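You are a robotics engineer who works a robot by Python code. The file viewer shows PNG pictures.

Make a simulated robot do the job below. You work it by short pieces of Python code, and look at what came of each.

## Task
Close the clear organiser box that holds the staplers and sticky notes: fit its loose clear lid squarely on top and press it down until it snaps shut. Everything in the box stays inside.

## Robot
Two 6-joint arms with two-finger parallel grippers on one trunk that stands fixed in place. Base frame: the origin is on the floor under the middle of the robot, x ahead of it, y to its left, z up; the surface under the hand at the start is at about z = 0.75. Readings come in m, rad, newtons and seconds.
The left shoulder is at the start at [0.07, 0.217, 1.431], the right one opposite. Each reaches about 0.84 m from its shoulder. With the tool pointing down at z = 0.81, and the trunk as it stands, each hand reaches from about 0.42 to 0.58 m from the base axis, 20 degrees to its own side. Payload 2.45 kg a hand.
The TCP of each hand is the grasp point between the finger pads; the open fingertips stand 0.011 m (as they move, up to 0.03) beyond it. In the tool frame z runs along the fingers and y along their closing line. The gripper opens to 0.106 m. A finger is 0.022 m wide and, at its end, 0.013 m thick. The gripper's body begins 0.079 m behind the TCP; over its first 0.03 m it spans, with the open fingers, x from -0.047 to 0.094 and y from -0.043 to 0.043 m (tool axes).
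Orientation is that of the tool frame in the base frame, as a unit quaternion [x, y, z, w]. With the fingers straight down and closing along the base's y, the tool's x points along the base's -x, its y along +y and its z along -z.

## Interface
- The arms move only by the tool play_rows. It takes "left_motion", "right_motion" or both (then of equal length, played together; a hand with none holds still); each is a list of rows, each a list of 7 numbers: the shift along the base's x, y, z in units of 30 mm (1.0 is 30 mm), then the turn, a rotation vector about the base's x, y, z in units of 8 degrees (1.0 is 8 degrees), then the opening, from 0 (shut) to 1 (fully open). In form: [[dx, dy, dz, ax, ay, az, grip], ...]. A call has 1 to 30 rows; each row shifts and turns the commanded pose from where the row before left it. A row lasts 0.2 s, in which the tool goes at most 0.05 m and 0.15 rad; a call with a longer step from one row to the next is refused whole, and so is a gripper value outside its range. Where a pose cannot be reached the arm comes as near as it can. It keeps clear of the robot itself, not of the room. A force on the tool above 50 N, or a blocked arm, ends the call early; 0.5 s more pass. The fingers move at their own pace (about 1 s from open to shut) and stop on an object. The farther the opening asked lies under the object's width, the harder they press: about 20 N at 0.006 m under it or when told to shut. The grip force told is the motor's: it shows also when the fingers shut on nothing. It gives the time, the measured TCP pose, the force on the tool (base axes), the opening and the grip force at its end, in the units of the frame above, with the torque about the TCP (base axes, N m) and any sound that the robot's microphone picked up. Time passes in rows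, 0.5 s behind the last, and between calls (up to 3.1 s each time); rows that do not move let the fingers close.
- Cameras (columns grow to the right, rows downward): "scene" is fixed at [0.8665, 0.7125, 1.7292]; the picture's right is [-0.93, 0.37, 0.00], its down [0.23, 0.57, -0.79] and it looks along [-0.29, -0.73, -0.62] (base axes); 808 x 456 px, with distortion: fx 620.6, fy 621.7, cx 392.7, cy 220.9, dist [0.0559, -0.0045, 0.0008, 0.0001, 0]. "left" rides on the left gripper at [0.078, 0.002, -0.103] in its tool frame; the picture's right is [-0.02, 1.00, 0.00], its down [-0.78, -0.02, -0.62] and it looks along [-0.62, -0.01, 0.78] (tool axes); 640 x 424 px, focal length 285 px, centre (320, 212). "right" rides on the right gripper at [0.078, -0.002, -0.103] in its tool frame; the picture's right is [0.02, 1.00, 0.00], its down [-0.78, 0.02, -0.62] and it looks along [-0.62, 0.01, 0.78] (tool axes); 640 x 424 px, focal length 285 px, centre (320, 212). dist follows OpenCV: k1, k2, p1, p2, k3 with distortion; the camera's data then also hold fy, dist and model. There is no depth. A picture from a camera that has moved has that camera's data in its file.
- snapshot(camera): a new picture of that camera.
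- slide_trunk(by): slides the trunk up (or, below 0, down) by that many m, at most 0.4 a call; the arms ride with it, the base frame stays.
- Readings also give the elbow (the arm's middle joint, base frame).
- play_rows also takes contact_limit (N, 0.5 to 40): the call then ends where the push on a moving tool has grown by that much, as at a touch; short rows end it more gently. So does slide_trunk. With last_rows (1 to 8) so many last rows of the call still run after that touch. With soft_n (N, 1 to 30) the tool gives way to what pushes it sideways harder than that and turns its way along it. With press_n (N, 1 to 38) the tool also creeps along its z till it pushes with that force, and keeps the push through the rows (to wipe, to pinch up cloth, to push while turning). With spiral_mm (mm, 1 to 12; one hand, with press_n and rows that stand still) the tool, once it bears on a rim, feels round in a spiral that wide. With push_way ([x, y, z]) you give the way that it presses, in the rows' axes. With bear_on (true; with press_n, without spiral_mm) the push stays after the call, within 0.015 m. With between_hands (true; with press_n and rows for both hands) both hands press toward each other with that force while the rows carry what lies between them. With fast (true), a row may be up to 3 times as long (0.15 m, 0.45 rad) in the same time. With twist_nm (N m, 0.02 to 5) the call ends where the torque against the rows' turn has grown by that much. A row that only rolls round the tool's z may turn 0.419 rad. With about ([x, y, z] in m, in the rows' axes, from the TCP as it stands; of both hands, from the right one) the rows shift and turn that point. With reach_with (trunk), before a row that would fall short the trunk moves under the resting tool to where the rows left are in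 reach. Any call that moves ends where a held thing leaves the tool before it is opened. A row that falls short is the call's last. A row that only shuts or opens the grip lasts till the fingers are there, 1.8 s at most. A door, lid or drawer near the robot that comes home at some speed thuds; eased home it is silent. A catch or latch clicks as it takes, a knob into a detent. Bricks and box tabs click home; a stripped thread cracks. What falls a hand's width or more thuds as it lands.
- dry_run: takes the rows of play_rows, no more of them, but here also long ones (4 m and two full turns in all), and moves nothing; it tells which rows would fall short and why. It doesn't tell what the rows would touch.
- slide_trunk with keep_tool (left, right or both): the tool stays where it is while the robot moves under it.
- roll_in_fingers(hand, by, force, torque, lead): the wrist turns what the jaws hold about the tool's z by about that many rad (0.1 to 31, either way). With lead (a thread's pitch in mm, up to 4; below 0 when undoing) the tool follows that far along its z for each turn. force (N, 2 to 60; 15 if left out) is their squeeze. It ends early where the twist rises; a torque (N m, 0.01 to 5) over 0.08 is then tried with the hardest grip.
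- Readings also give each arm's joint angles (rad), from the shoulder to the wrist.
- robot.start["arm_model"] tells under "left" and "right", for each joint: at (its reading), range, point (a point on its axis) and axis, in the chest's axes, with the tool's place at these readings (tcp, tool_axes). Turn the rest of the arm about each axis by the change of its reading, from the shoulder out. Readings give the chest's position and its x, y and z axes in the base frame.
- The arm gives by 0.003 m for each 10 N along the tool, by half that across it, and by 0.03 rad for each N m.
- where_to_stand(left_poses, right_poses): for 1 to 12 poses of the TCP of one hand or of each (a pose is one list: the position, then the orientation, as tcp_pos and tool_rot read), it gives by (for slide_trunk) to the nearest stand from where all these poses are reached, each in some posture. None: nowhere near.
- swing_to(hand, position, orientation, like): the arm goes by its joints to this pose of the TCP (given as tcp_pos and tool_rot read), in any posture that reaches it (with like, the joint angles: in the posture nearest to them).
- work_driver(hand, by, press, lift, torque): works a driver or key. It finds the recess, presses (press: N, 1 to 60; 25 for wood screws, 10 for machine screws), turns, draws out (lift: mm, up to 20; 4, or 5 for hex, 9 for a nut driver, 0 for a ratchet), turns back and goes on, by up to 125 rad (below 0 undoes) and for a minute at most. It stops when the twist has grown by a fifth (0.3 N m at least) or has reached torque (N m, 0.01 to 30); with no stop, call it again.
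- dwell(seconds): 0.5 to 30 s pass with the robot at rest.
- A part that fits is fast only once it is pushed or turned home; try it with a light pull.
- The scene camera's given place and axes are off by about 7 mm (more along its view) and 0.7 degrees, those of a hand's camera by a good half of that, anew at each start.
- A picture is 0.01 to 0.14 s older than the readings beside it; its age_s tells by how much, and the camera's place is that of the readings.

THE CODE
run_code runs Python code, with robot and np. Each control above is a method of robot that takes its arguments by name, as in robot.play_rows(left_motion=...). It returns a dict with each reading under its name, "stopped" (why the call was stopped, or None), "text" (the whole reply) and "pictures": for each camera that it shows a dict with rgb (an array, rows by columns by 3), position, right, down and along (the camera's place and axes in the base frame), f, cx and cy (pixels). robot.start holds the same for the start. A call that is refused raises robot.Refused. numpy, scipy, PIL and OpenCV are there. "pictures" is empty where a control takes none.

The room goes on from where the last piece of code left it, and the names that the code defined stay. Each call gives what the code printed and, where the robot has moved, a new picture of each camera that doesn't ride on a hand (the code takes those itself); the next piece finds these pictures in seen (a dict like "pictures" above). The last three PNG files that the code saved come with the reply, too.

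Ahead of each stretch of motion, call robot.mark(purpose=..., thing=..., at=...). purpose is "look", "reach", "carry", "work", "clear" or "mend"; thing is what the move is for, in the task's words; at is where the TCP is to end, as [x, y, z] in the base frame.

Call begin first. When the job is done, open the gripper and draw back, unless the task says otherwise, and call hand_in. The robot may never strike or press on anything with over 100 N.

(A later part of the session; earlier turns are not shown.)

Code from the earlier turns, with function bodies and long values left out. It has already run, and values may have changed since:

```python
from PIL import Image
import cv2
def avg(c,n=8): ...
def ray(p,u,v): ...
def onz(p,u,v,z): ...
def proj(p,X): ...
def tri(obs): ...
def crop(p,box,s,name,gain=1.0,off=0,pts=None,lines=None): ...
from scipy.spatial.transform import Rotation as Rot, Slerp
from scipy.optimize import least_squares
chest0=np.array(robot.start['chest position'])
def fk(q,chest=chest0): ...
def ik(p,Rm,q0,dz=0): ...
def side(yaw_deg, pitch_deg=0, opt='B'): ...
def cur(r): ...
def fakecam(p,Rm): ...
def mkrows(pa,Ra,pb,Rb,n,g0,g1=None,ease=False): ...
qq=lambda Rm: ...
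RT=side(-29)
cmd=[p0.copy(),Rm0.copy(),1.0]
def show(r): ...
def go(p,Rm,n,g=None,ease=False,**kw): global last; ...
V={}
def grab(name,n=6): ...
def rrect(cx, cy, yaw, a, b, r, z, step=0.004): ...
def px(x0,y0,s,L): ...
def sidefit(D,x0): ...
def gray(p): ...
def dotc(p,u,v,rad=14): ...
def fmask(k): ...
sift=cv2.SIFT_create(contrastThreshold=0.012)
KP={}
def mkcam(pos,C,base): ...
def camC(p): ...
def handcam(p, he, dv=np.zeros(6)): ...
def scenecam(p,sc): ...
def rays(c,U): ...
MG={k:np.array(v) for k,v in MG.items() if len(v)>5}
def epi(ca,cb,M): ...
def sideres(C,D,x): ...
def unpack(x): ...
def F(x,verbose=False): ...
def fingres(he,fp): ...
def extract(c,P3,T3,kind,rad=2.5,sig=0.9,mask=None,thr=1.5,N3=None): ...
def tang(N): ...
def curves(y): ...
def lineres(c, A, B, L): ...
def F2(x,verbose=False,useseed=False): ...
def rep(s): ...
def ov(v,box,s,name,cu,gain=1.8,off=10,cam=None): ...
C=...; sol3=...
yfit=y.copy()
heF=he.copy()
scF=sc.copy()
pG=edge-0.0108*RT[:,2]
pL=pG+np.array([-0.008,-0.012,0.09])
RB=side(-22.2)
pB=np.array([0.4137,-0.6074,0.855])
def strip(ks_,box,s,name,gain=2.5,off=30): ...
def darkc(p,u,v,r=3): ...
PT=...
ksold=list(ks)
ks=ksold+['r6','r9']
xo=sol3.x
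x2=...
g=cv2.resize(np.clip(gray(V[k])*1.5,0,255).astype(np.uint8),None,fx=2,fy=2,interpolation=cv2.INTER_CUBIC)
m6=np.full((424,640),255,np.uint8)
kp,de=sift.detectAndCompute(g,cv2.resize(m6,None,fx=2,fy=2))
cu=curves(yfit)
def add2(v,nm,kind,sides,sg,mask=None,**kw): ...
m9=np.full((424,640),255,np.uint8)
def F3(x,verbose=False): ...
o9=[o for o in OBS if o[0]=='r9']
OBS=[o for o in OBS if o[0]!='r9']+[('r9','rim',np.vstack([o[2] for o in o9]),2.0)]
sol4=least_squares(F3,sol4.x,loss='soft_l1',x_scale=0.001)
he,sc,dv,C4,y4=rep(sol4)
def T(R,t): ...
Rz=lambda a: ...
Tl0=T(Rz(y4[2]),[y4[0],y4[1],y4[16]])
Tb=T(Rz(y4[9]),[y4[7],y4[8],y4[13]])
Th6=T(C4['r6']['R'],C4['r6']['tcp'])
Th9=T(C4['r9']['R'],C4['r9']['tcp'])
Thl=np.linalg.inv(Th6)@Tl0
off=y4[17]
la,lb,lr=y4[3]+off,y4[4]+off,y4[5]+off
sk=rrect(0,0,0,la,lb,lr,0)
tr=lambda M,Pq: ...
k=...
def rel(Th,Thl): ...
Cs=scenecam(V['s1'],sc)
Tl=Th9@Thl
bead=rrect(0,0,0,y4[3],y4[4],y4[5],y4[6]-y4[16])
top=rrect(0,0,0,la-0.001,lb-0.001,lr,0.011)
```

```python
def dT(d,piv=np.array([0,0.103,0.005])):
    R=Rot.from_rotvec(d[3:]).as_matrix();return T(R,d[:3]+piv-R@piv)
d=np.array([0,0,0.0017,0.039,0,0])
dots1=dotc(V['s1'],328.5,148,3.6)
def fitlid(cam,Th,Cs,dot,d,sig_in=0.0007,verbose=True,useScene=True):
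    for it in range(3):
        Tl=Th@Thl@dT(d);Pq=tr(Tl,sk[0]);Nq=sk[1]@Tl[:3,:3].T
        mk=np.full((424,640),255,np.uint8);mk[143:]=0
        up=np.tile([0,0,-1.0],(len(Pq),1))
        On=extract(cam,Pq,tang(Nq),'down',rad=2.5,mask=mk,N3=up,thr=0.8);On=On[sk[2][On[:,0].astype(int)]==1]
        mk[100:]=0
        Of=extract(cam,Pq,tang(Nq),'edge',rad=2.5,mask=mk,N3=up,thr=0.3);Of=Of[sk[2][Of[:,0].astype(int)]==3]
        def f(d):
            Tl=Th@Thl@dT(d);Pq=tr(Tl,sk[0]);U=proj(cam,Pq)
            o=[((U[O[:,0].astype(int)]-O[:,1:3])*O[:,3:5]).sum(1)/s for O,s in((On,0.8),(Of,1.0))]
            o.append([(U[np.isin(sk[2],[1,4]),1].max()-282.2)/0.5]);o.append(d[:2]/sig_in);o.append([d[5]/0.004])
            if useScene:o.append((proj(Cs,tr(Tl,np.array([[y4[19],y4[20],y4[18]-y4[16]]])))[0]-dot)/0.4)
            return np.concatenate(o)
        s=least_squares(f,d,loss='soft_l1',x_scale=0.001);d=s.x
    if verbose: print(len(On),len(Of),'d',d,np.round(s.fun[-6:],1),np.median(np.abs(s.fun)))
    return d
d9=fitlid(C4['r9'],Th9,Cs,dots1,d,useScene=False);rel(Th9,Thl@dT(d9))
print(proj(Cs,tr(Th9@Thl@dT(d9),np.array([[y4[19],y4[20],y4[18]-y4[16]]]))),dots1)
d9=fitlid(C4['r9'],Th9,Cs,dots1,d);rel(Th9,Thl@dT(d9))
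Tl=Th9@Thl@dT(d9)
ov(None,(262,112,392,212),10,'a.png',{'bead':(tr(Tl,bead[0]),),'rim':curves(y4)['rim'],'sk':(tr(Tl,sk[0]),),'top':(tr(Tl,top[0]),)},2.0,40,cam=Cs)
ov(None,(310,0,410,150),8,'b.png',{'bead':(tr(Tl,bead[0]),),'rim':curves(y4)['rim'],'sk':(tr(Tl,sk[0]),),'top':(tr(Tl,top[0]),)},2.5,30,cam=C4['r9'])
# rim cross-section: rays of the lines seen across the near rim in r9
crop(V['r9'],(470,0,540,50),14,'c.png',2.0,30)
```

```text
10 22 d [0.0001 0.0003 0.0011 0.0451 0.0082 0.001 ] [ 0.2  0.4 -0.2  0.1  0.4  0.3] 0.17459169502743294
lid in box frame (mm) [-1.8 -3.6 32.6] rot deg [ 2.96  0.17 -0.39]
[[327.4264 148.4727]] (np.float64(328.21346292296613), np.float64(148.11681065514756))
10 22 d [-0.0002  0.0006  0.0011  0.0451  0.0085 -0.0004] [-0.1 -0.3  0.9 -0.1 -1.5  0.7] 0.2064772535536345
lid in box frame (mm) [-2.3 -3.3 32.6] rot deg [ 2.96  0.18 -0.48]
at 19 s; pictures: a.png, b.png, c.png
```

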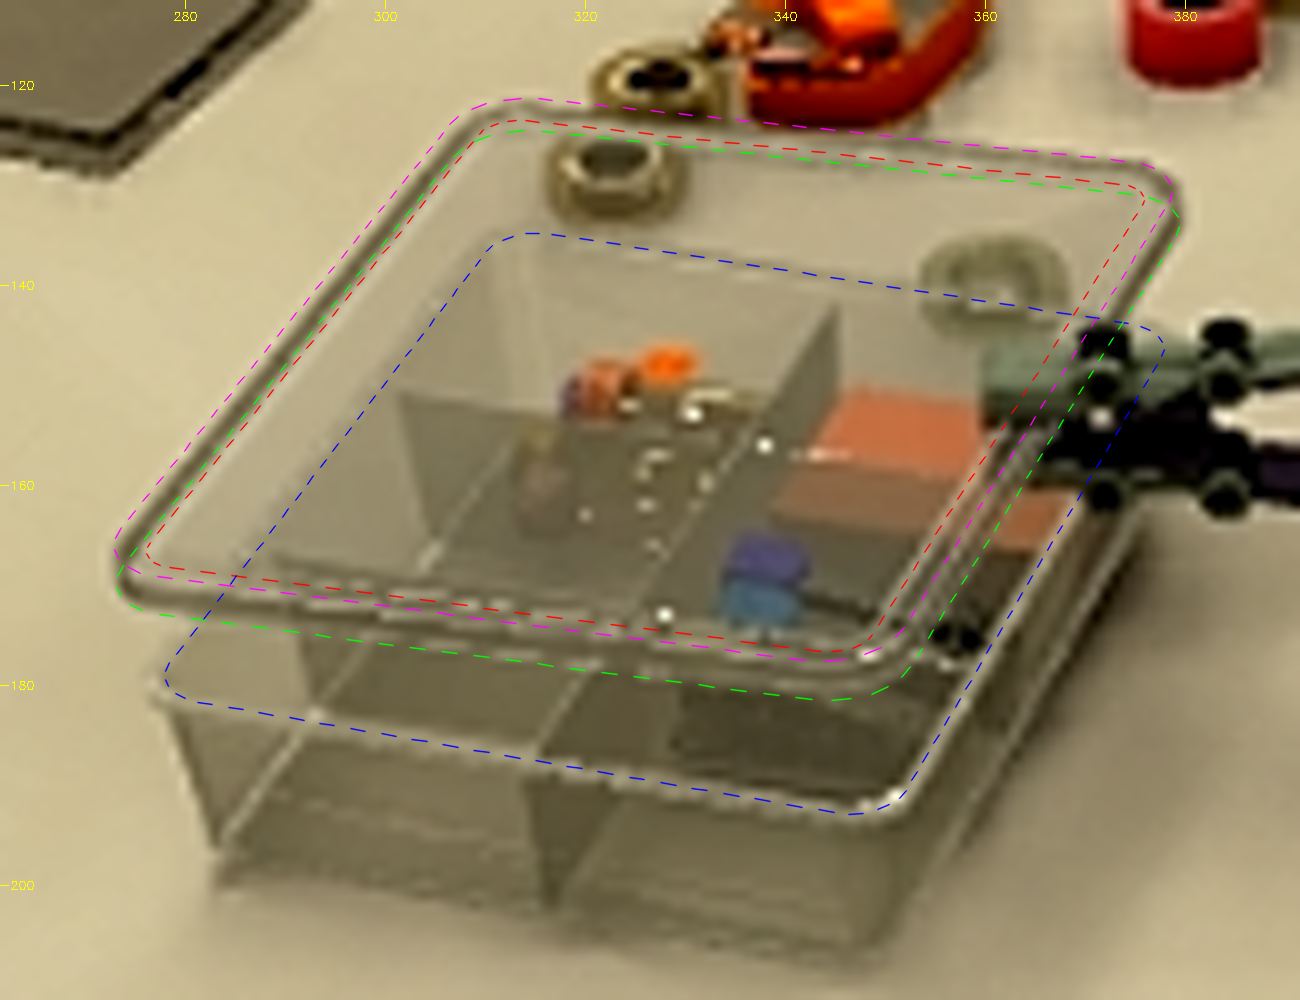

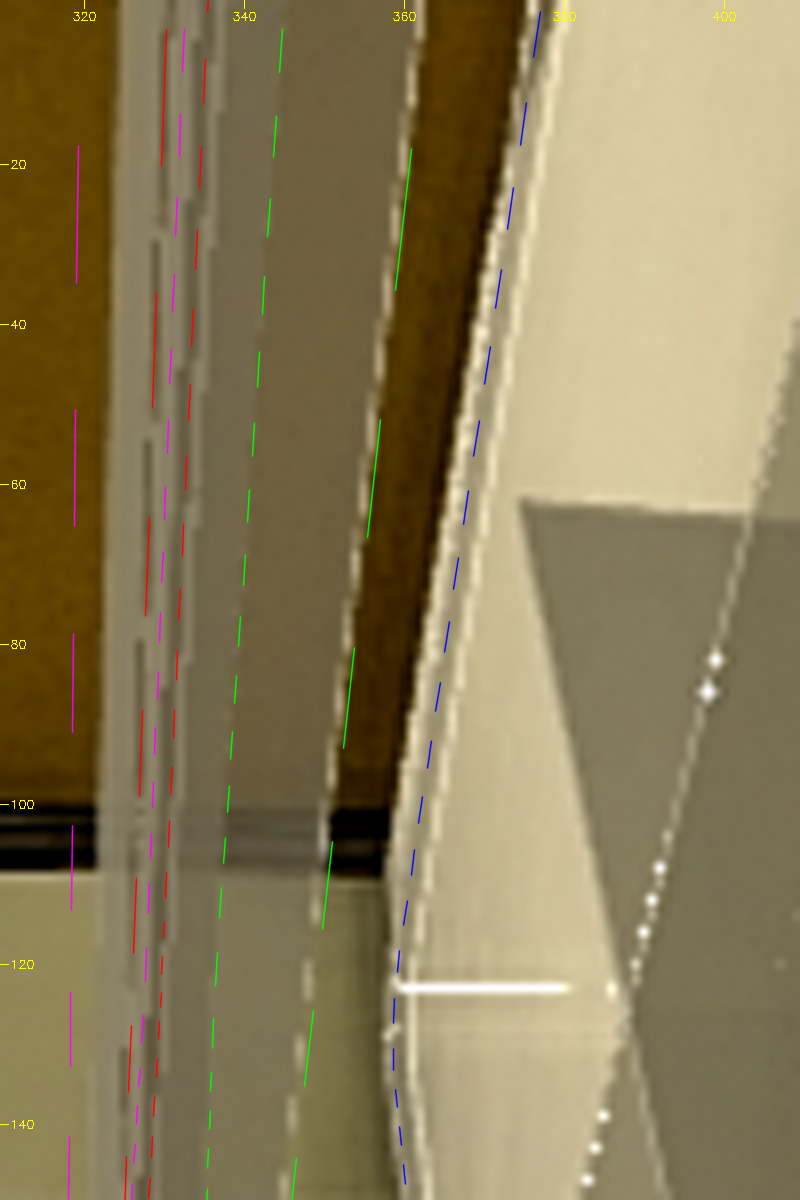

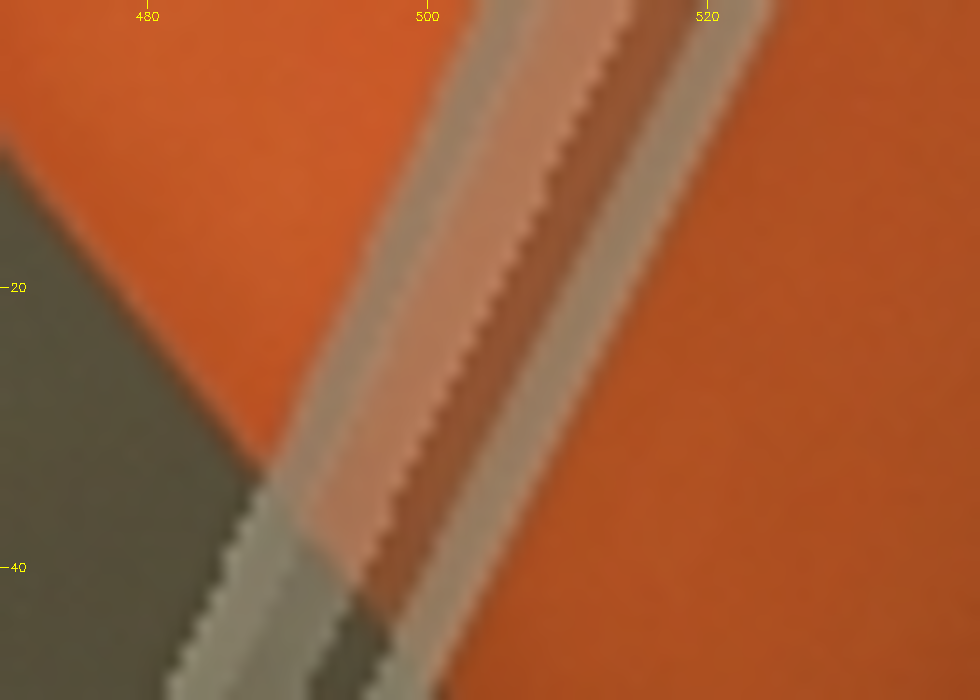

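```python
Thl9=Thl@dT(d9)
def lidpose(far_z,tilt_deg,far_y=-0.002,x=0.0,yaw=0.0,roll=0.0):
    R=Rz(np.radians(yaw))@Rot.from_euler('x',tilt_deg,degrees=True).as_matrix()@Rot.from_euler('y',roll,degrees=True).as_matrix()
    t=np.array([x,-lb+far_y,far_z])-R@np.array([0,-lb,0]);return T(R,t)
def target(Mb,Th,Thl_):
    Tn=Tb@Mb@np.linalg.inv(Thl_);D=Tn[:3,:3]@Th[:3,:3].T
    return cmd[0]+(Tn[:3,3]-Th[:3,3]),D@cmd[1],Tn
M1=lidpose(0.005,6.2,-0.0015)
p1,R1,Tn=target(M1,Th9,Thl9);print(p1-cmd[0],np.degrees(Rot.from_matrix(R1@cmd[1].T).as_rotvec()),Tn[:3,3])
print('near skirt',tr(M1,np.array([[0,lb,0]])))
go(p1,R1,5,ease=True);grab('r10');V['s2']=avg('scene',10)
crop(V['r10'],(300,0,640,300),4,'a.png',2.0,20)
crop(V['s2'],(262,112,402,212),9,'b.png',2.0,40)
```

```text
[ 0.0006  0.0012 -0.0091] [2.1633 2.4272 0.4655] [ 0.4143 -0.6083  0.8434]
near skirt [[0.     0.1059 0.0285]]
stopped None | p [ 0.4136 -0.607   0.8438] F [-0.7, -1.0, 0.0] T [0.06, 0.13, -0.02] w 0.0086 gf 19.4 q [-0.709, 1.025, 0.0, 1.461, -1.662, -0.744, 1.323]
  > right joints allow a turn about the tool's z of: [1.571, -4.189]
at 21 s; pictures: scene, a.png, b.png
```

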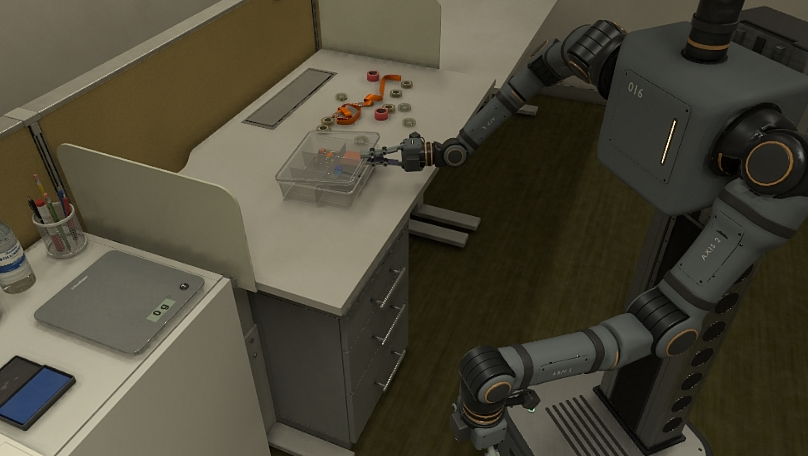

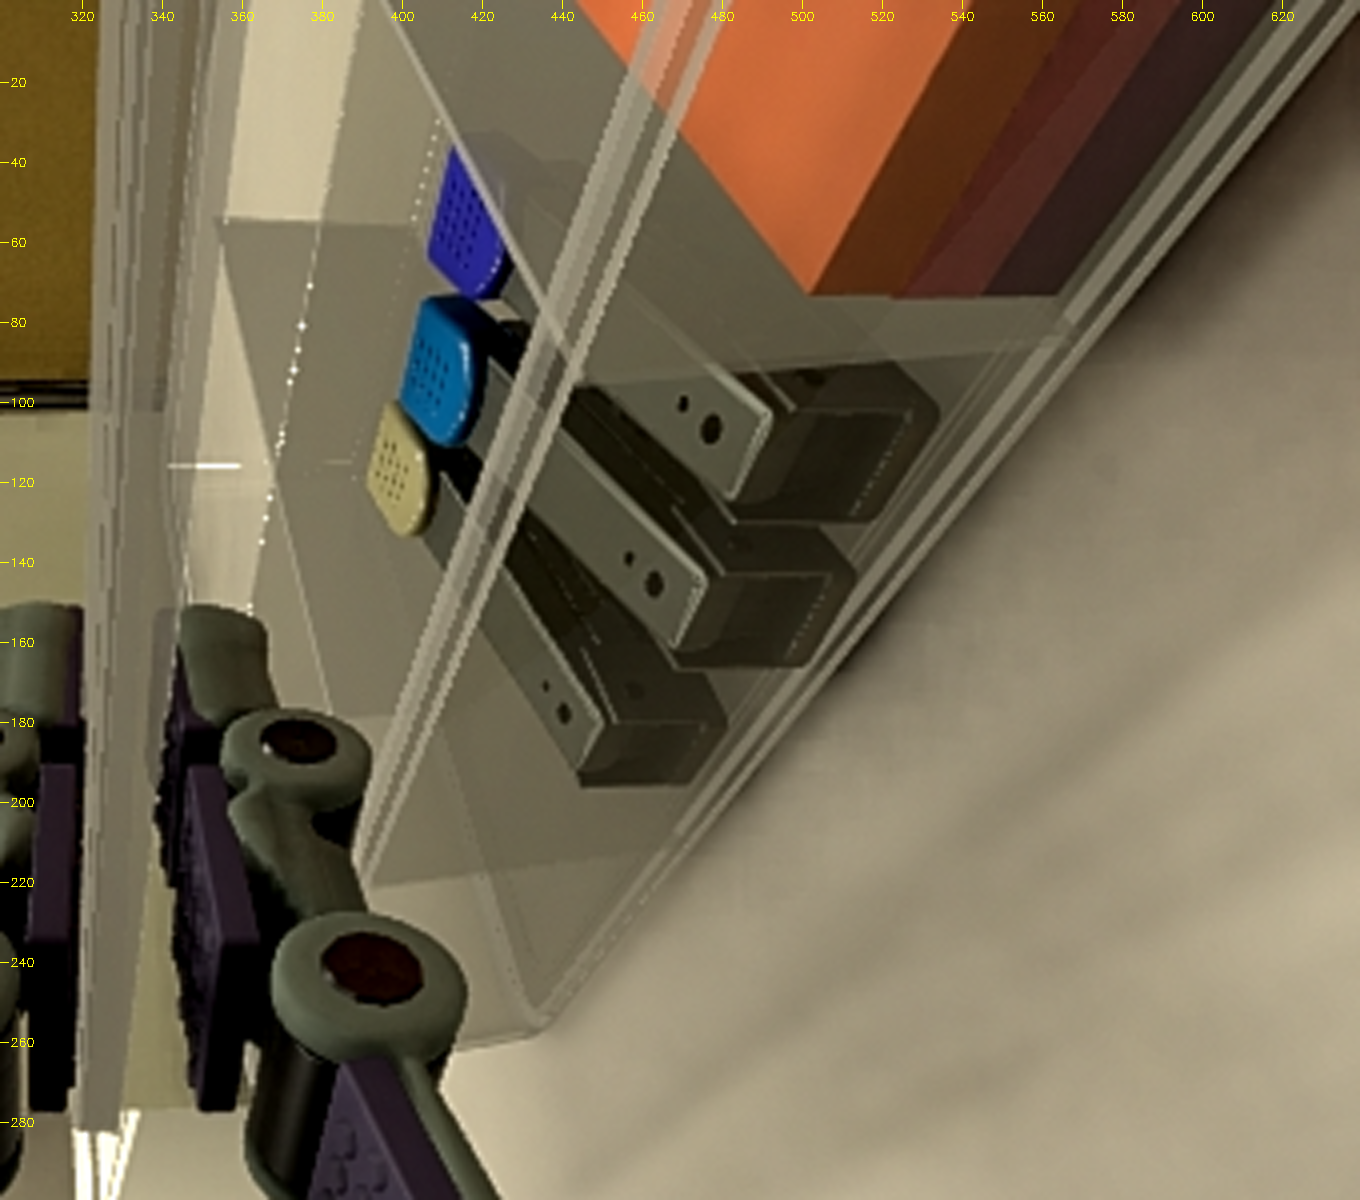

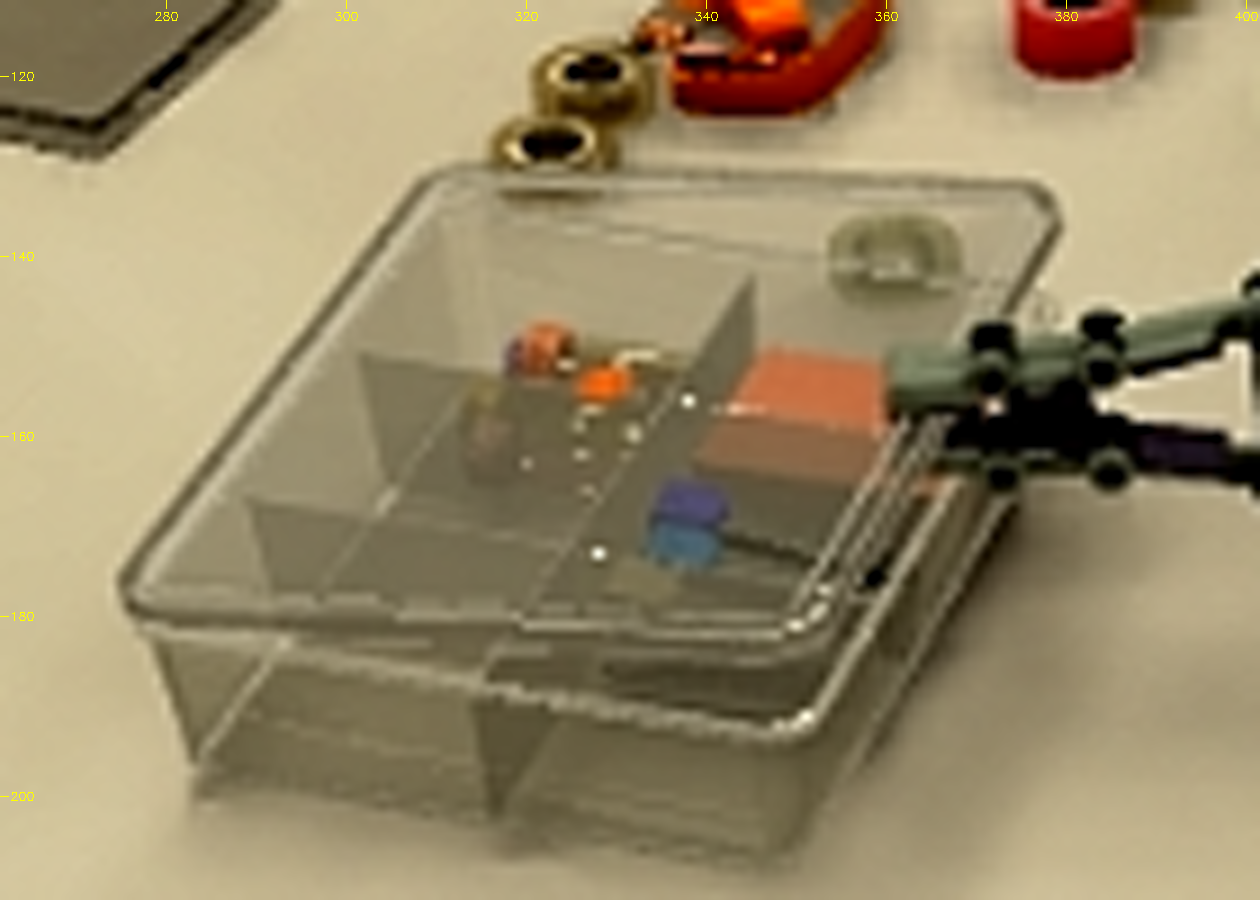

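```python
Xs=y4[21:].reshape(-1,3);rimc=curves(y4)['rim']
def track(a,b,pts,guess,win=15):
    A=np.clip(gray(a)*1.5,0,255).astype(np.uint8);B=np.clip(gray(b)*1.5,0,255).astype(np.uint8)
    q,st,er=cv2.calcOpticalFlowPyrLK(A,B,np.float32(pts).reshape(-1,1,2),np.float32(guess).reshape(-1,1,2),winSize=(win,win),maxLevel=1,flags=cv2.OPTFLOW_USE_INITIAL_FLOW)
    return q.reshape(-1,2),st.ravel(),er.ravel()
c9=C4['r9']
# anchor points in r9 with depth from the model
def onplane(c,u,P0,n): d=ray(c,*u);return c['position']+d*((P0-c['position'])@n)/(d@n)
eb,nb=Tb[:3,0],Tb[:3,1];cb=Tb[:3,3]
anch=[onz(c9,*PT[i]['r9'],Xs[i,2]) for i in range(3)];anu=[PT[i]['r9'] for i in range(3)]
for u,Pn in [((374.8,62.3),(cb-nb*0.099,nb)),((448.5,266),(cb+nb*0.093,nb)),((418,127),(np.array([0,0,0.792]),np.array([0,0,1.]))),((430,103),(np.array([0,0,0.792]),np.array([0,0,1.]))),((531.5,86),(cb+nb*0.085,nb)),((250,106),(cb-nb*0.35,nb)),((114,192),(cb+eb*3,eb))]:
    anch.append(onplane(c9,u,*Pn));anu.append(u)
anch=np.array(anch);anu=np.array(anu,float)
def handpose(k,verbose=True,use=None):
    c=handcam(V[k],he);g=proj(c,anch);q,st,er=track(V['r9'],V[k],anu,g)
    ok=(st>0)&(np.linalg.norm(q-g,axis=1)<8)
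    if use is not None: ok&=np.isin(np.arange(len(ok)),use)
    def f(dv): return np.r_[dv[:3]/0.001,dv[3:]/0.003,((proj(handcam(V[k],he,dv),anch)-q)[ok]/0.5).ravel()]
    s=least_squares(f,np.zeros(6),loss='soft_l1',x_scale=0.001)
    if verbose: print(ok,s.fun.round(1))
    return handcam(V[k],he,s.x)
c10=handpose('r10');Th10=T(c10['R'],c10['tcp']);print(c10['tcp'],Rot.from_matrix(c10['R']@Tn[:3,:3].T).as_rotvec())
Cs2=scenecam(V['s2'],sc);dots2=dotc(V['s2'],328.7,154,3.6)
d10=fitlid(c10,Th10,Cs2,dots2,d9,useScene=False);M=rel(Th10,Thl@dT(d10))
print(proj(Cs2,tr(Th10@Thl@dT(d10),np.array([[y4[19],y4[20],y4[18]-y4[16]]]))),dots2)
print('far skirt corners',tr(M,np.array([[la,-lb,0],[-la,-lb,0],[0,lb,0]]))*1000)
Tl=Th10@Thl@dT(d10);top=rrect(0,0,0,la-0.001,lb-0.001,lr,0.0098)
ov(None,(262,112,392,212),10,'a.png',{'bead':(tr(Tl,bead[0]),),'rim':rimc,'sk':(tr(Tl,sk[0]),),'top':(tr(Tl,top[0]),)},2.0,40,cam=Cs2)
ov(None,(310,0,410,150),8,'b.png',{'bead':(tr(Tl,bead[0]),),'rim':rimc,'sk':(tr(Tl,sk[0]),),'top':(tr(Tl,top[0]),)},2.5,30,cam=c10)
```

```text
[ True  True  True  True  True  True  True  True  True  True] [-0.3 -0.2 -0.8 -0.8  0.8  0.7 -0.1  0.  -0.1 -0.6  0.3 -0.8  0.   0.6 -0.4  0.  -0.2 -0.1 -0.3  0.4  0.8  0.3 -0.9  0.2  1.2 -0. ]
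[ 0.4133 -0.6068  0.8439] [-0.0044  0.0056  0.0071]
1 15 d [ 0.0001  0.0002 -0.0001  0.052   0.024   0.0008] [ 0.4  0.3 -0.2  0.1  0.3  0.2] 0.24269120762781343
lid in box frame (mm) [ 1.6 -0.5 15.1] rot deg [6.69 1.31 0.48]
[[328.2689 154.9299]] (np.float64(328.68194842406876), np.float64(154.11092918542775))
far skirt corners [[ 130.5536 -107.2074   -0.4678]
 [-125.7401 -109.7102    5.244 ]
 [   0.8631  107.3672   27.7171]]
at 21 s; pictures: a.png, b.png
```

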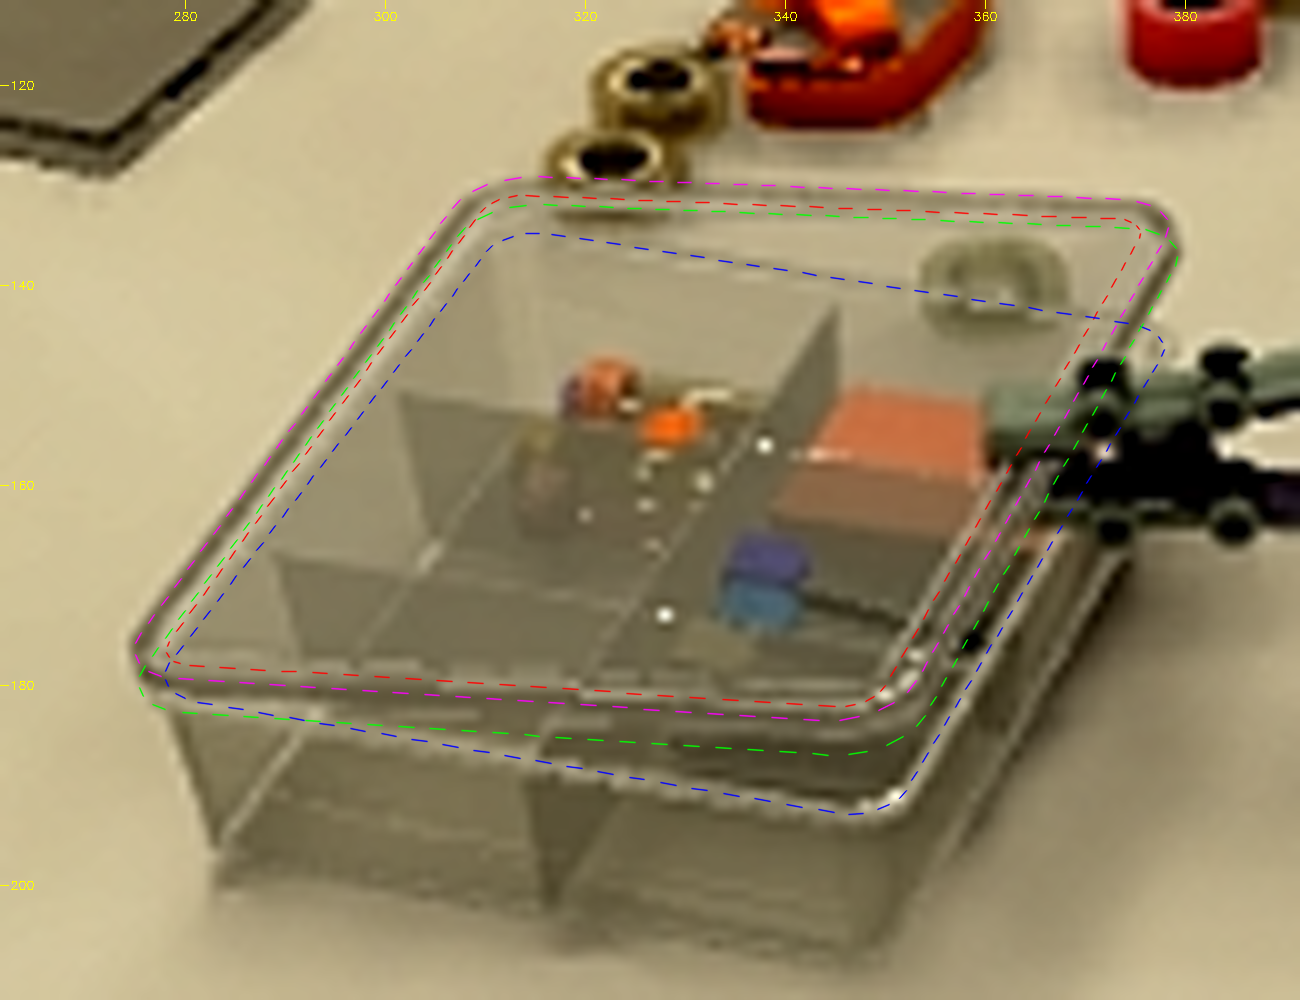

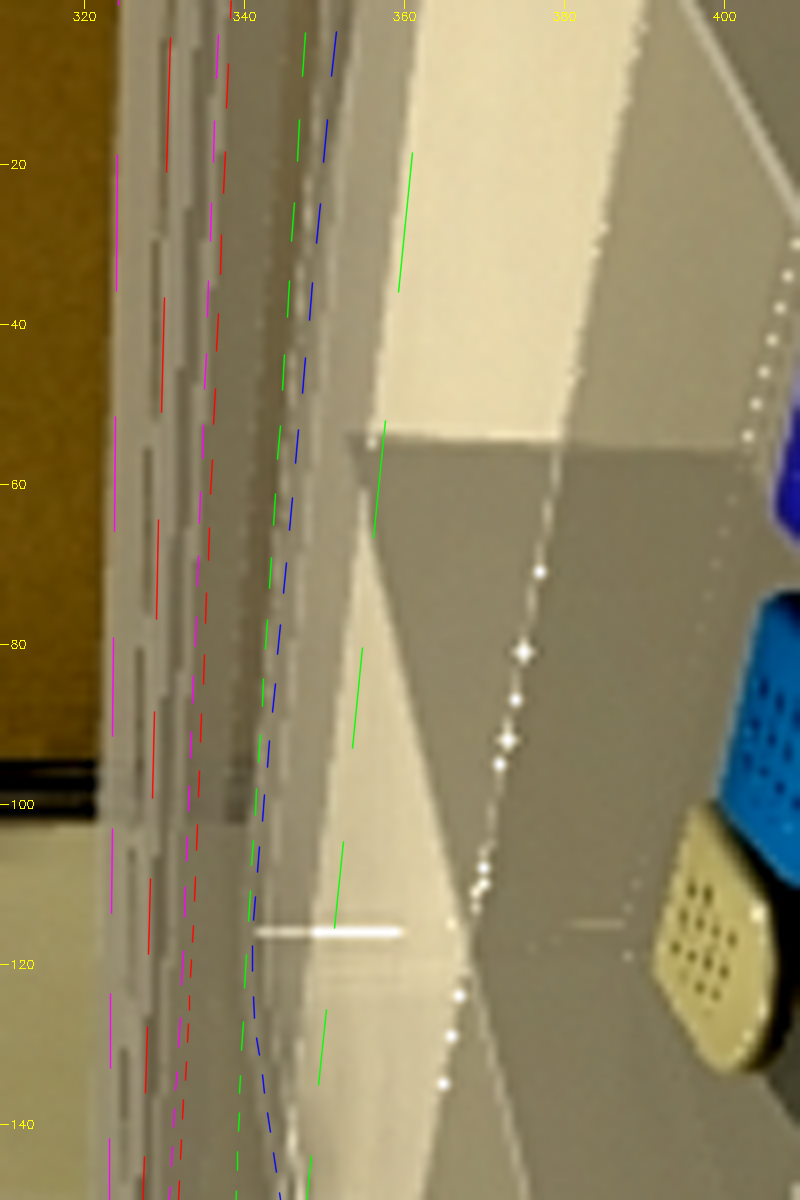

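```python
M=rel(Th10,Thl9);print(tr(M,np.array([[la,-lb,0],[-la,-lb,0],[0,lb,0]]))*1000)
print(proj(Cs2,tr(Th10@Thl9,np.array([[y4[19],y4[20],y4[18]-y4[16]]]))),dots2)
qm={'r5':[-0.37,-0.152,0,1.426,-2.44,-0.723,0.845],'r6':[-0.218,-0.103,0,1.309,-2.358,-0.707,0.801],'r8':[-0.374,-0.113,0,1.74,-2.059,-0.522,0.428],'r9':[-0.693,1.007,0,1.45,-1.684,-0.791,1.314],'r10':[-0.709,1.025,0,1.461,-1.662,-0.744,1.323]}
cmds={'r5':(np.array([0.4495,-0.2639,0.7577]),RT),'r6':(pG,RT),'r8':(pL,RT),'r9':(pB,RB),'r10':(p1,R1)}
for k in qm:
    q,e,J=ik(*cmds[k],qm[k],-0.205);pf,Rf,_=fk(np.array(qm[k]),chest0+[0,0,-0.205])
    print(k,'meas-ik',(np.array(qm[k])-q).round(3),'fk-cmd',(pf-cmds[k][0]).round(4),Rot.from_matrix(Rf@cmds[k][1].T).as_rotvec())
qa=ik(pB+(pL-pB)*0.05,Slerp([0,1],Rot.from_matrix([RB,RT]))(0.05).as_matrix(),qm['r9'],-0.205)[0];qb=ik(pB,RB,qm['r9'],-0.205)[0];qc=ik(p1,R1,qm['r9'],-0.205)[0];qd=ik(p1-[0,0,0.014],R1,qm['r9'],-0.205)[0]
print('dir into r9',qb-qa,'\ninto r10',qc-qb,'\ndown',qd-qc)
```

```text
lid in box frame (mm) [ 1.3 -0.3 17. ] rot deg [6.29 0.42 0.39]
[[ 130.1773 -107.4326    4.2082]
 [-126.1794 -109.2603    5.9851]
 [   0.6236  107.6516   28.9251]]
[[328.3683 154.2294]] (np.float64(328.68194842406876), np.float64(154.11092918542775))
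r5 meas-ik [-0.001  0.008  0.    -0.001 -0.008 -0.005  0.012] fk-cmd [-0.0003 -0.0023  0.0011] [-0.0056 -0.0072  0.0038]
r6 meas-ik [-0.003  0.01   0.     0.001 -0.012 -0.006  0.016] fk-cmd [-0.0009 -0.0035  0.0019] [-0.009  -0.0096  0.0037]
r8 meas-ik [-0.004  0.013  0.    -0.002 -0.011 -0.002  0.02 ] fk-cmd [-0.0012 -0.0025 -0.0002] [-0.0056 -0.0049  0.0054]
r9 meas-ik [ 0.004 -0.002  0.    -0.008 -0.006 -0.006  0.008] fk-cmd [-0.0005 -0.0027  0.0011] [-0.0019 -0.0079 -0.0042]
r10 meas-ik [-0.002  0.002  0.    -0.005 -0.01  -0.006  0.008] fk-cmd [-0.0006 -0.0011  0.0011] [-0.0059 -0.0036  0.0032]
dir into r9 [-0.0048  0.0242  0.     -0.0465 -0.0327 -0.0046  0.0749] 
into r10 [-0.0101  0.0138  0.      0.0073  0.026   0.047   0.0089] 
down [ 0.063  -0.0737  0.     -0.0572 -0.112   0.0388  0.0424]
at 21 s; pictures: none, as the robot has not moved
```

```python
M2=lidpose(-0.009,6.3,-0.0015,x=0.0003,yaw=0.1,roll=0.1)
p2,R2,Tn2=target(M2,Th10,Thl9);print(p2-cmd[0],np.degrees(Rot.from_matrix(R2@cmd[1].T).as_rotvec()),Tn2[:3,3],tr(M2,np.array([[0,lb,0]])))
pm=p2.copy();pm[2]=cmd[0][2]-0.003
rows=mkrows(cmd[0],cmd[1],pm,R2,1,0)+mkrows(pm,R2,p2,R2,4,0)
last=robot.play_rows(right_motion=rows,contact_limit=4);cmd[:]=[p2,R2,0.0];show(last)
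grab('r11');V['s3']=avg('scene',10)
crop(V['r11'],(300,0,560,300),4,'a.png',2.0,20)
crop(V['s3'],(262,112,402,212),9,'b.png',2.0,40)
crop(V['r11'],(310,0,410,150),8,'c.png',2.5,30)
```

```text
[ 0.001  -0.0016 -0.0141] [ 0.2373 -0.1783 -0.2975] [ 0.4143 -0.6084  0.8298] [[-0.0001  0.1058  0.0148]]
stopped None | p [ 0.4151 -0.609   0.8319] F [0.2, 0.0, 0.7] T [-0.16, -0.06, 0.01] w 0.0086 gf 19.7 q [-0.637, 0.946, 0.0, 1.396, -1.782, -0.709, 1.374]
  > right joints allow a turn about the tool's z of: [1.571, -4.363]
at 22 s; pictures: scene, a.png, b.png, c.png
```

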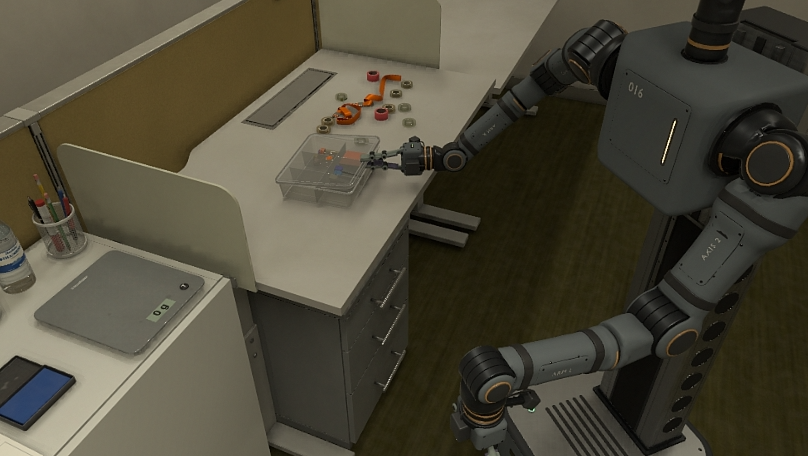

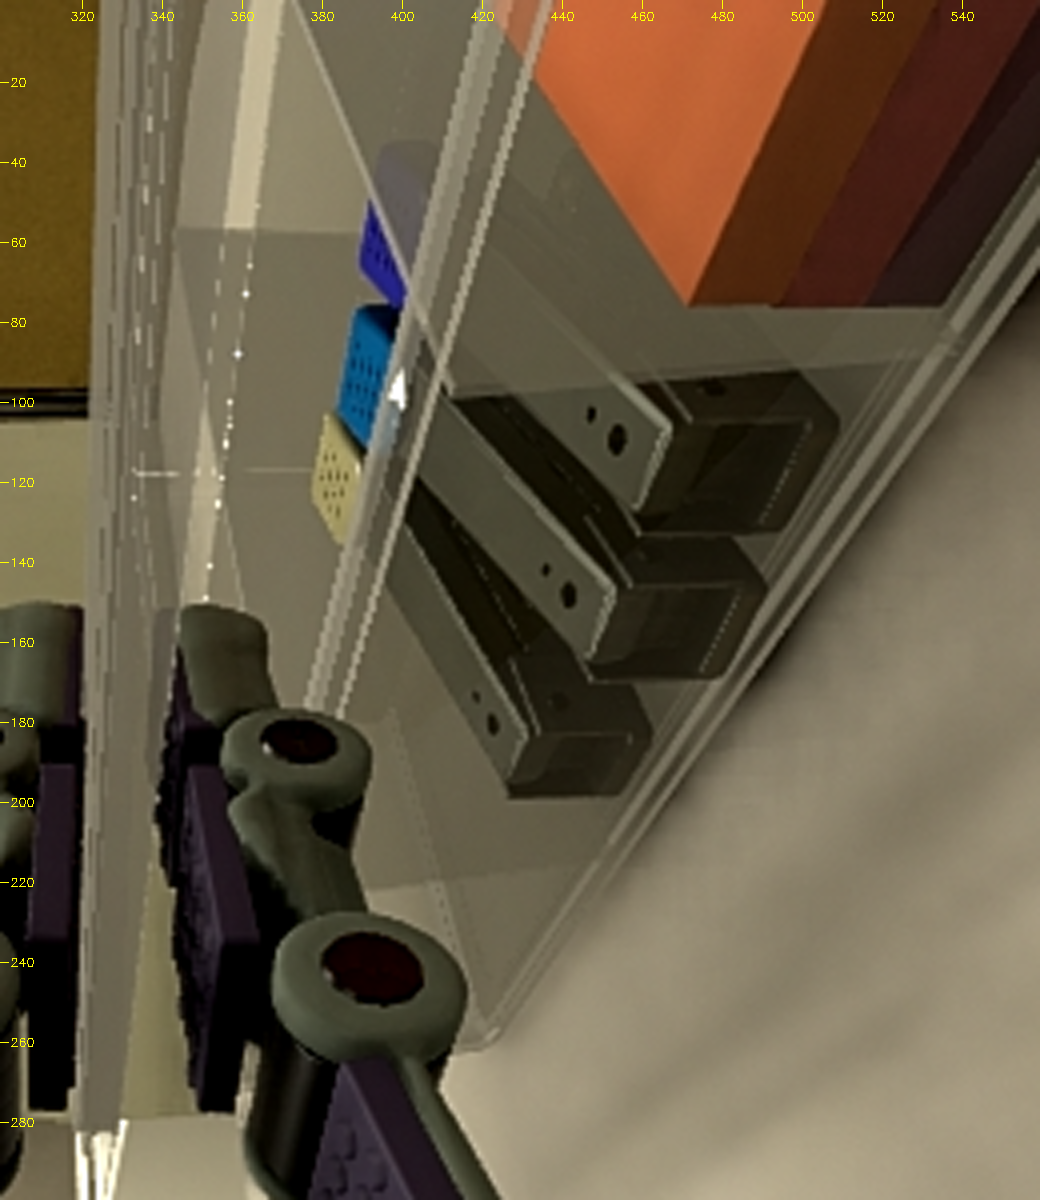

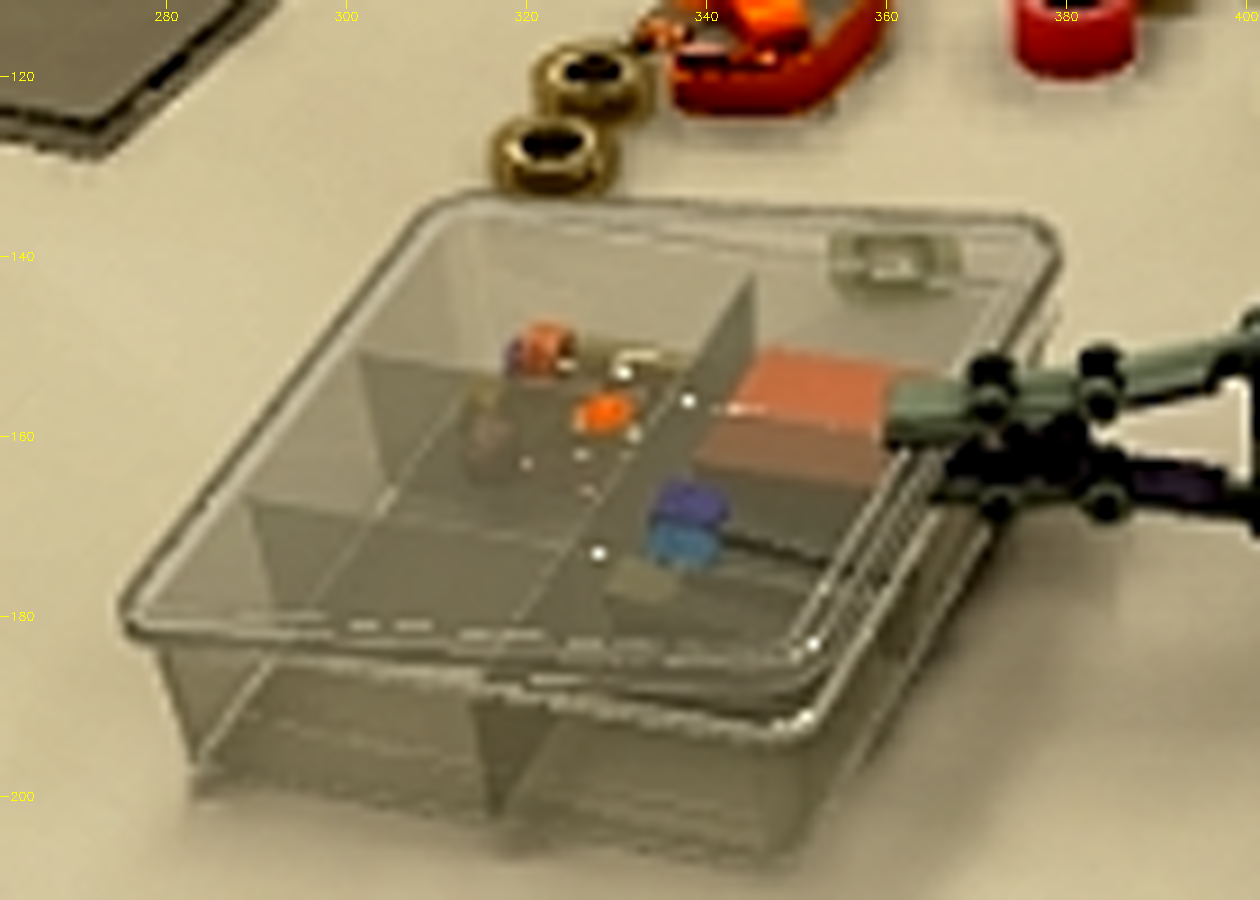

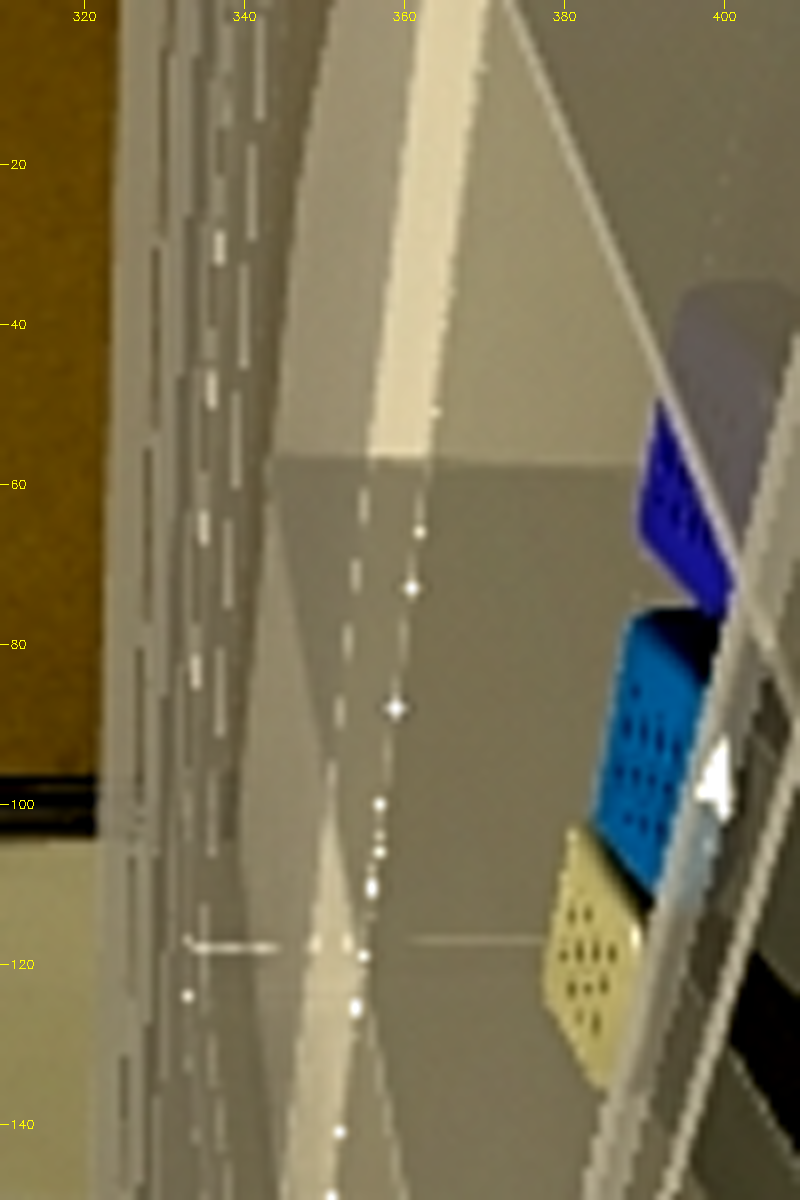

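```python
c11=handpose('r11',use=[0,1,2,7,8,9,4]);Th11=T(c11['R'],c11['tcp']);print(c11['tcp'],Rot.from_matrix(c11['R']@Tn2[:3,:3].T).as_rotvec())
Cs3=scenecam(V['s3'],sc);dots3=dotc(V['s3'],328.7,157.3,3.6)
for ddx in [0,-0.005,-0.01]:
    dd=d9+[0,0,0,ddx,0,0];M=rel(Th11,Thl@dT(dd));print(tr(M,np.array([[la,-lb,0],[-la,-lb,0],[0,lb,0]]))*1000,proj(Cs3,tr(Th11@Thl@dT(dd),np.array([[y4[19],y4[20],y4[18]-y4[16]]]))),dots3)
strip(['r9','r10','r11'],(318,0,358,110),10,'c.png',3.0,45)
Tl=Th11@Thl9
ov(None,(262,112,392,212),10,'a.png',{'bead':(tr(Tl,bead[0]),),'rim':rimc,'sk':(tr(Tl,sk[0]),),'top':(tr(Tl,top[0]),)},2.0,40,cam=Cs3)
ov(None,(310,0,440,190),6,'b.png',{'rim':rimc,'sk':(tr(Tl,sk[0]),)},2.5,30,cam=c11)
```

```text
[ True  True  True False False False False  True  True  True] [-0.1 -1.3 -0.7 -0.4  0.4 -0.7 -0.6 -0.  -0.6 -0.3  0.1 -1.3  4.7  0.7 -3.7  0.5  1.3 -0.3]
[ 0.414  -0.6076  0.8317] [-0.0049 -0.0062 -0.0015]
lid in box frame (mm) [ 0.4 -1.6  5.7] rot deg [5.85 0.11 0.02]
[[ 128.5745 -109.6377   -5.58  ]
 [-127.7977 -109.7615   -5.1198]
 [   0.3419  106.4841   16.7887]] [[328.3662 157.5349]] (np.float64(328.7540755467196), np.float64(157.40238568588467))
lid in box frame (mm) [ 0.4 -1.7  6.2] rot deg [5.56 0.11 0.02]
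[[ 128.5721 -109.7704   -4.5296]
 [-127.8001 -109.8888   -4.0692]
 [   0.342   106.462    16.7581]] [[328.3413 157.3702]] (np.float64(328.7540755467196), np.float64(157.40238568588467))
lid in box frame (mm) [ 0.4 -1.8  6.7] rot deg [5.27 0.11 0.02]
[[ 128.5696 -109.898    -3.4785]
 [-127.8025 -110.0109   -3.0179]
 [   0.3421  106.4398   16.7276]] [[328.3173 157.2055]] (np.float64(328.7540755467196), np.float64(157.40238568588467))
at 22 s; pictures: c.png, a.png, b.png
```

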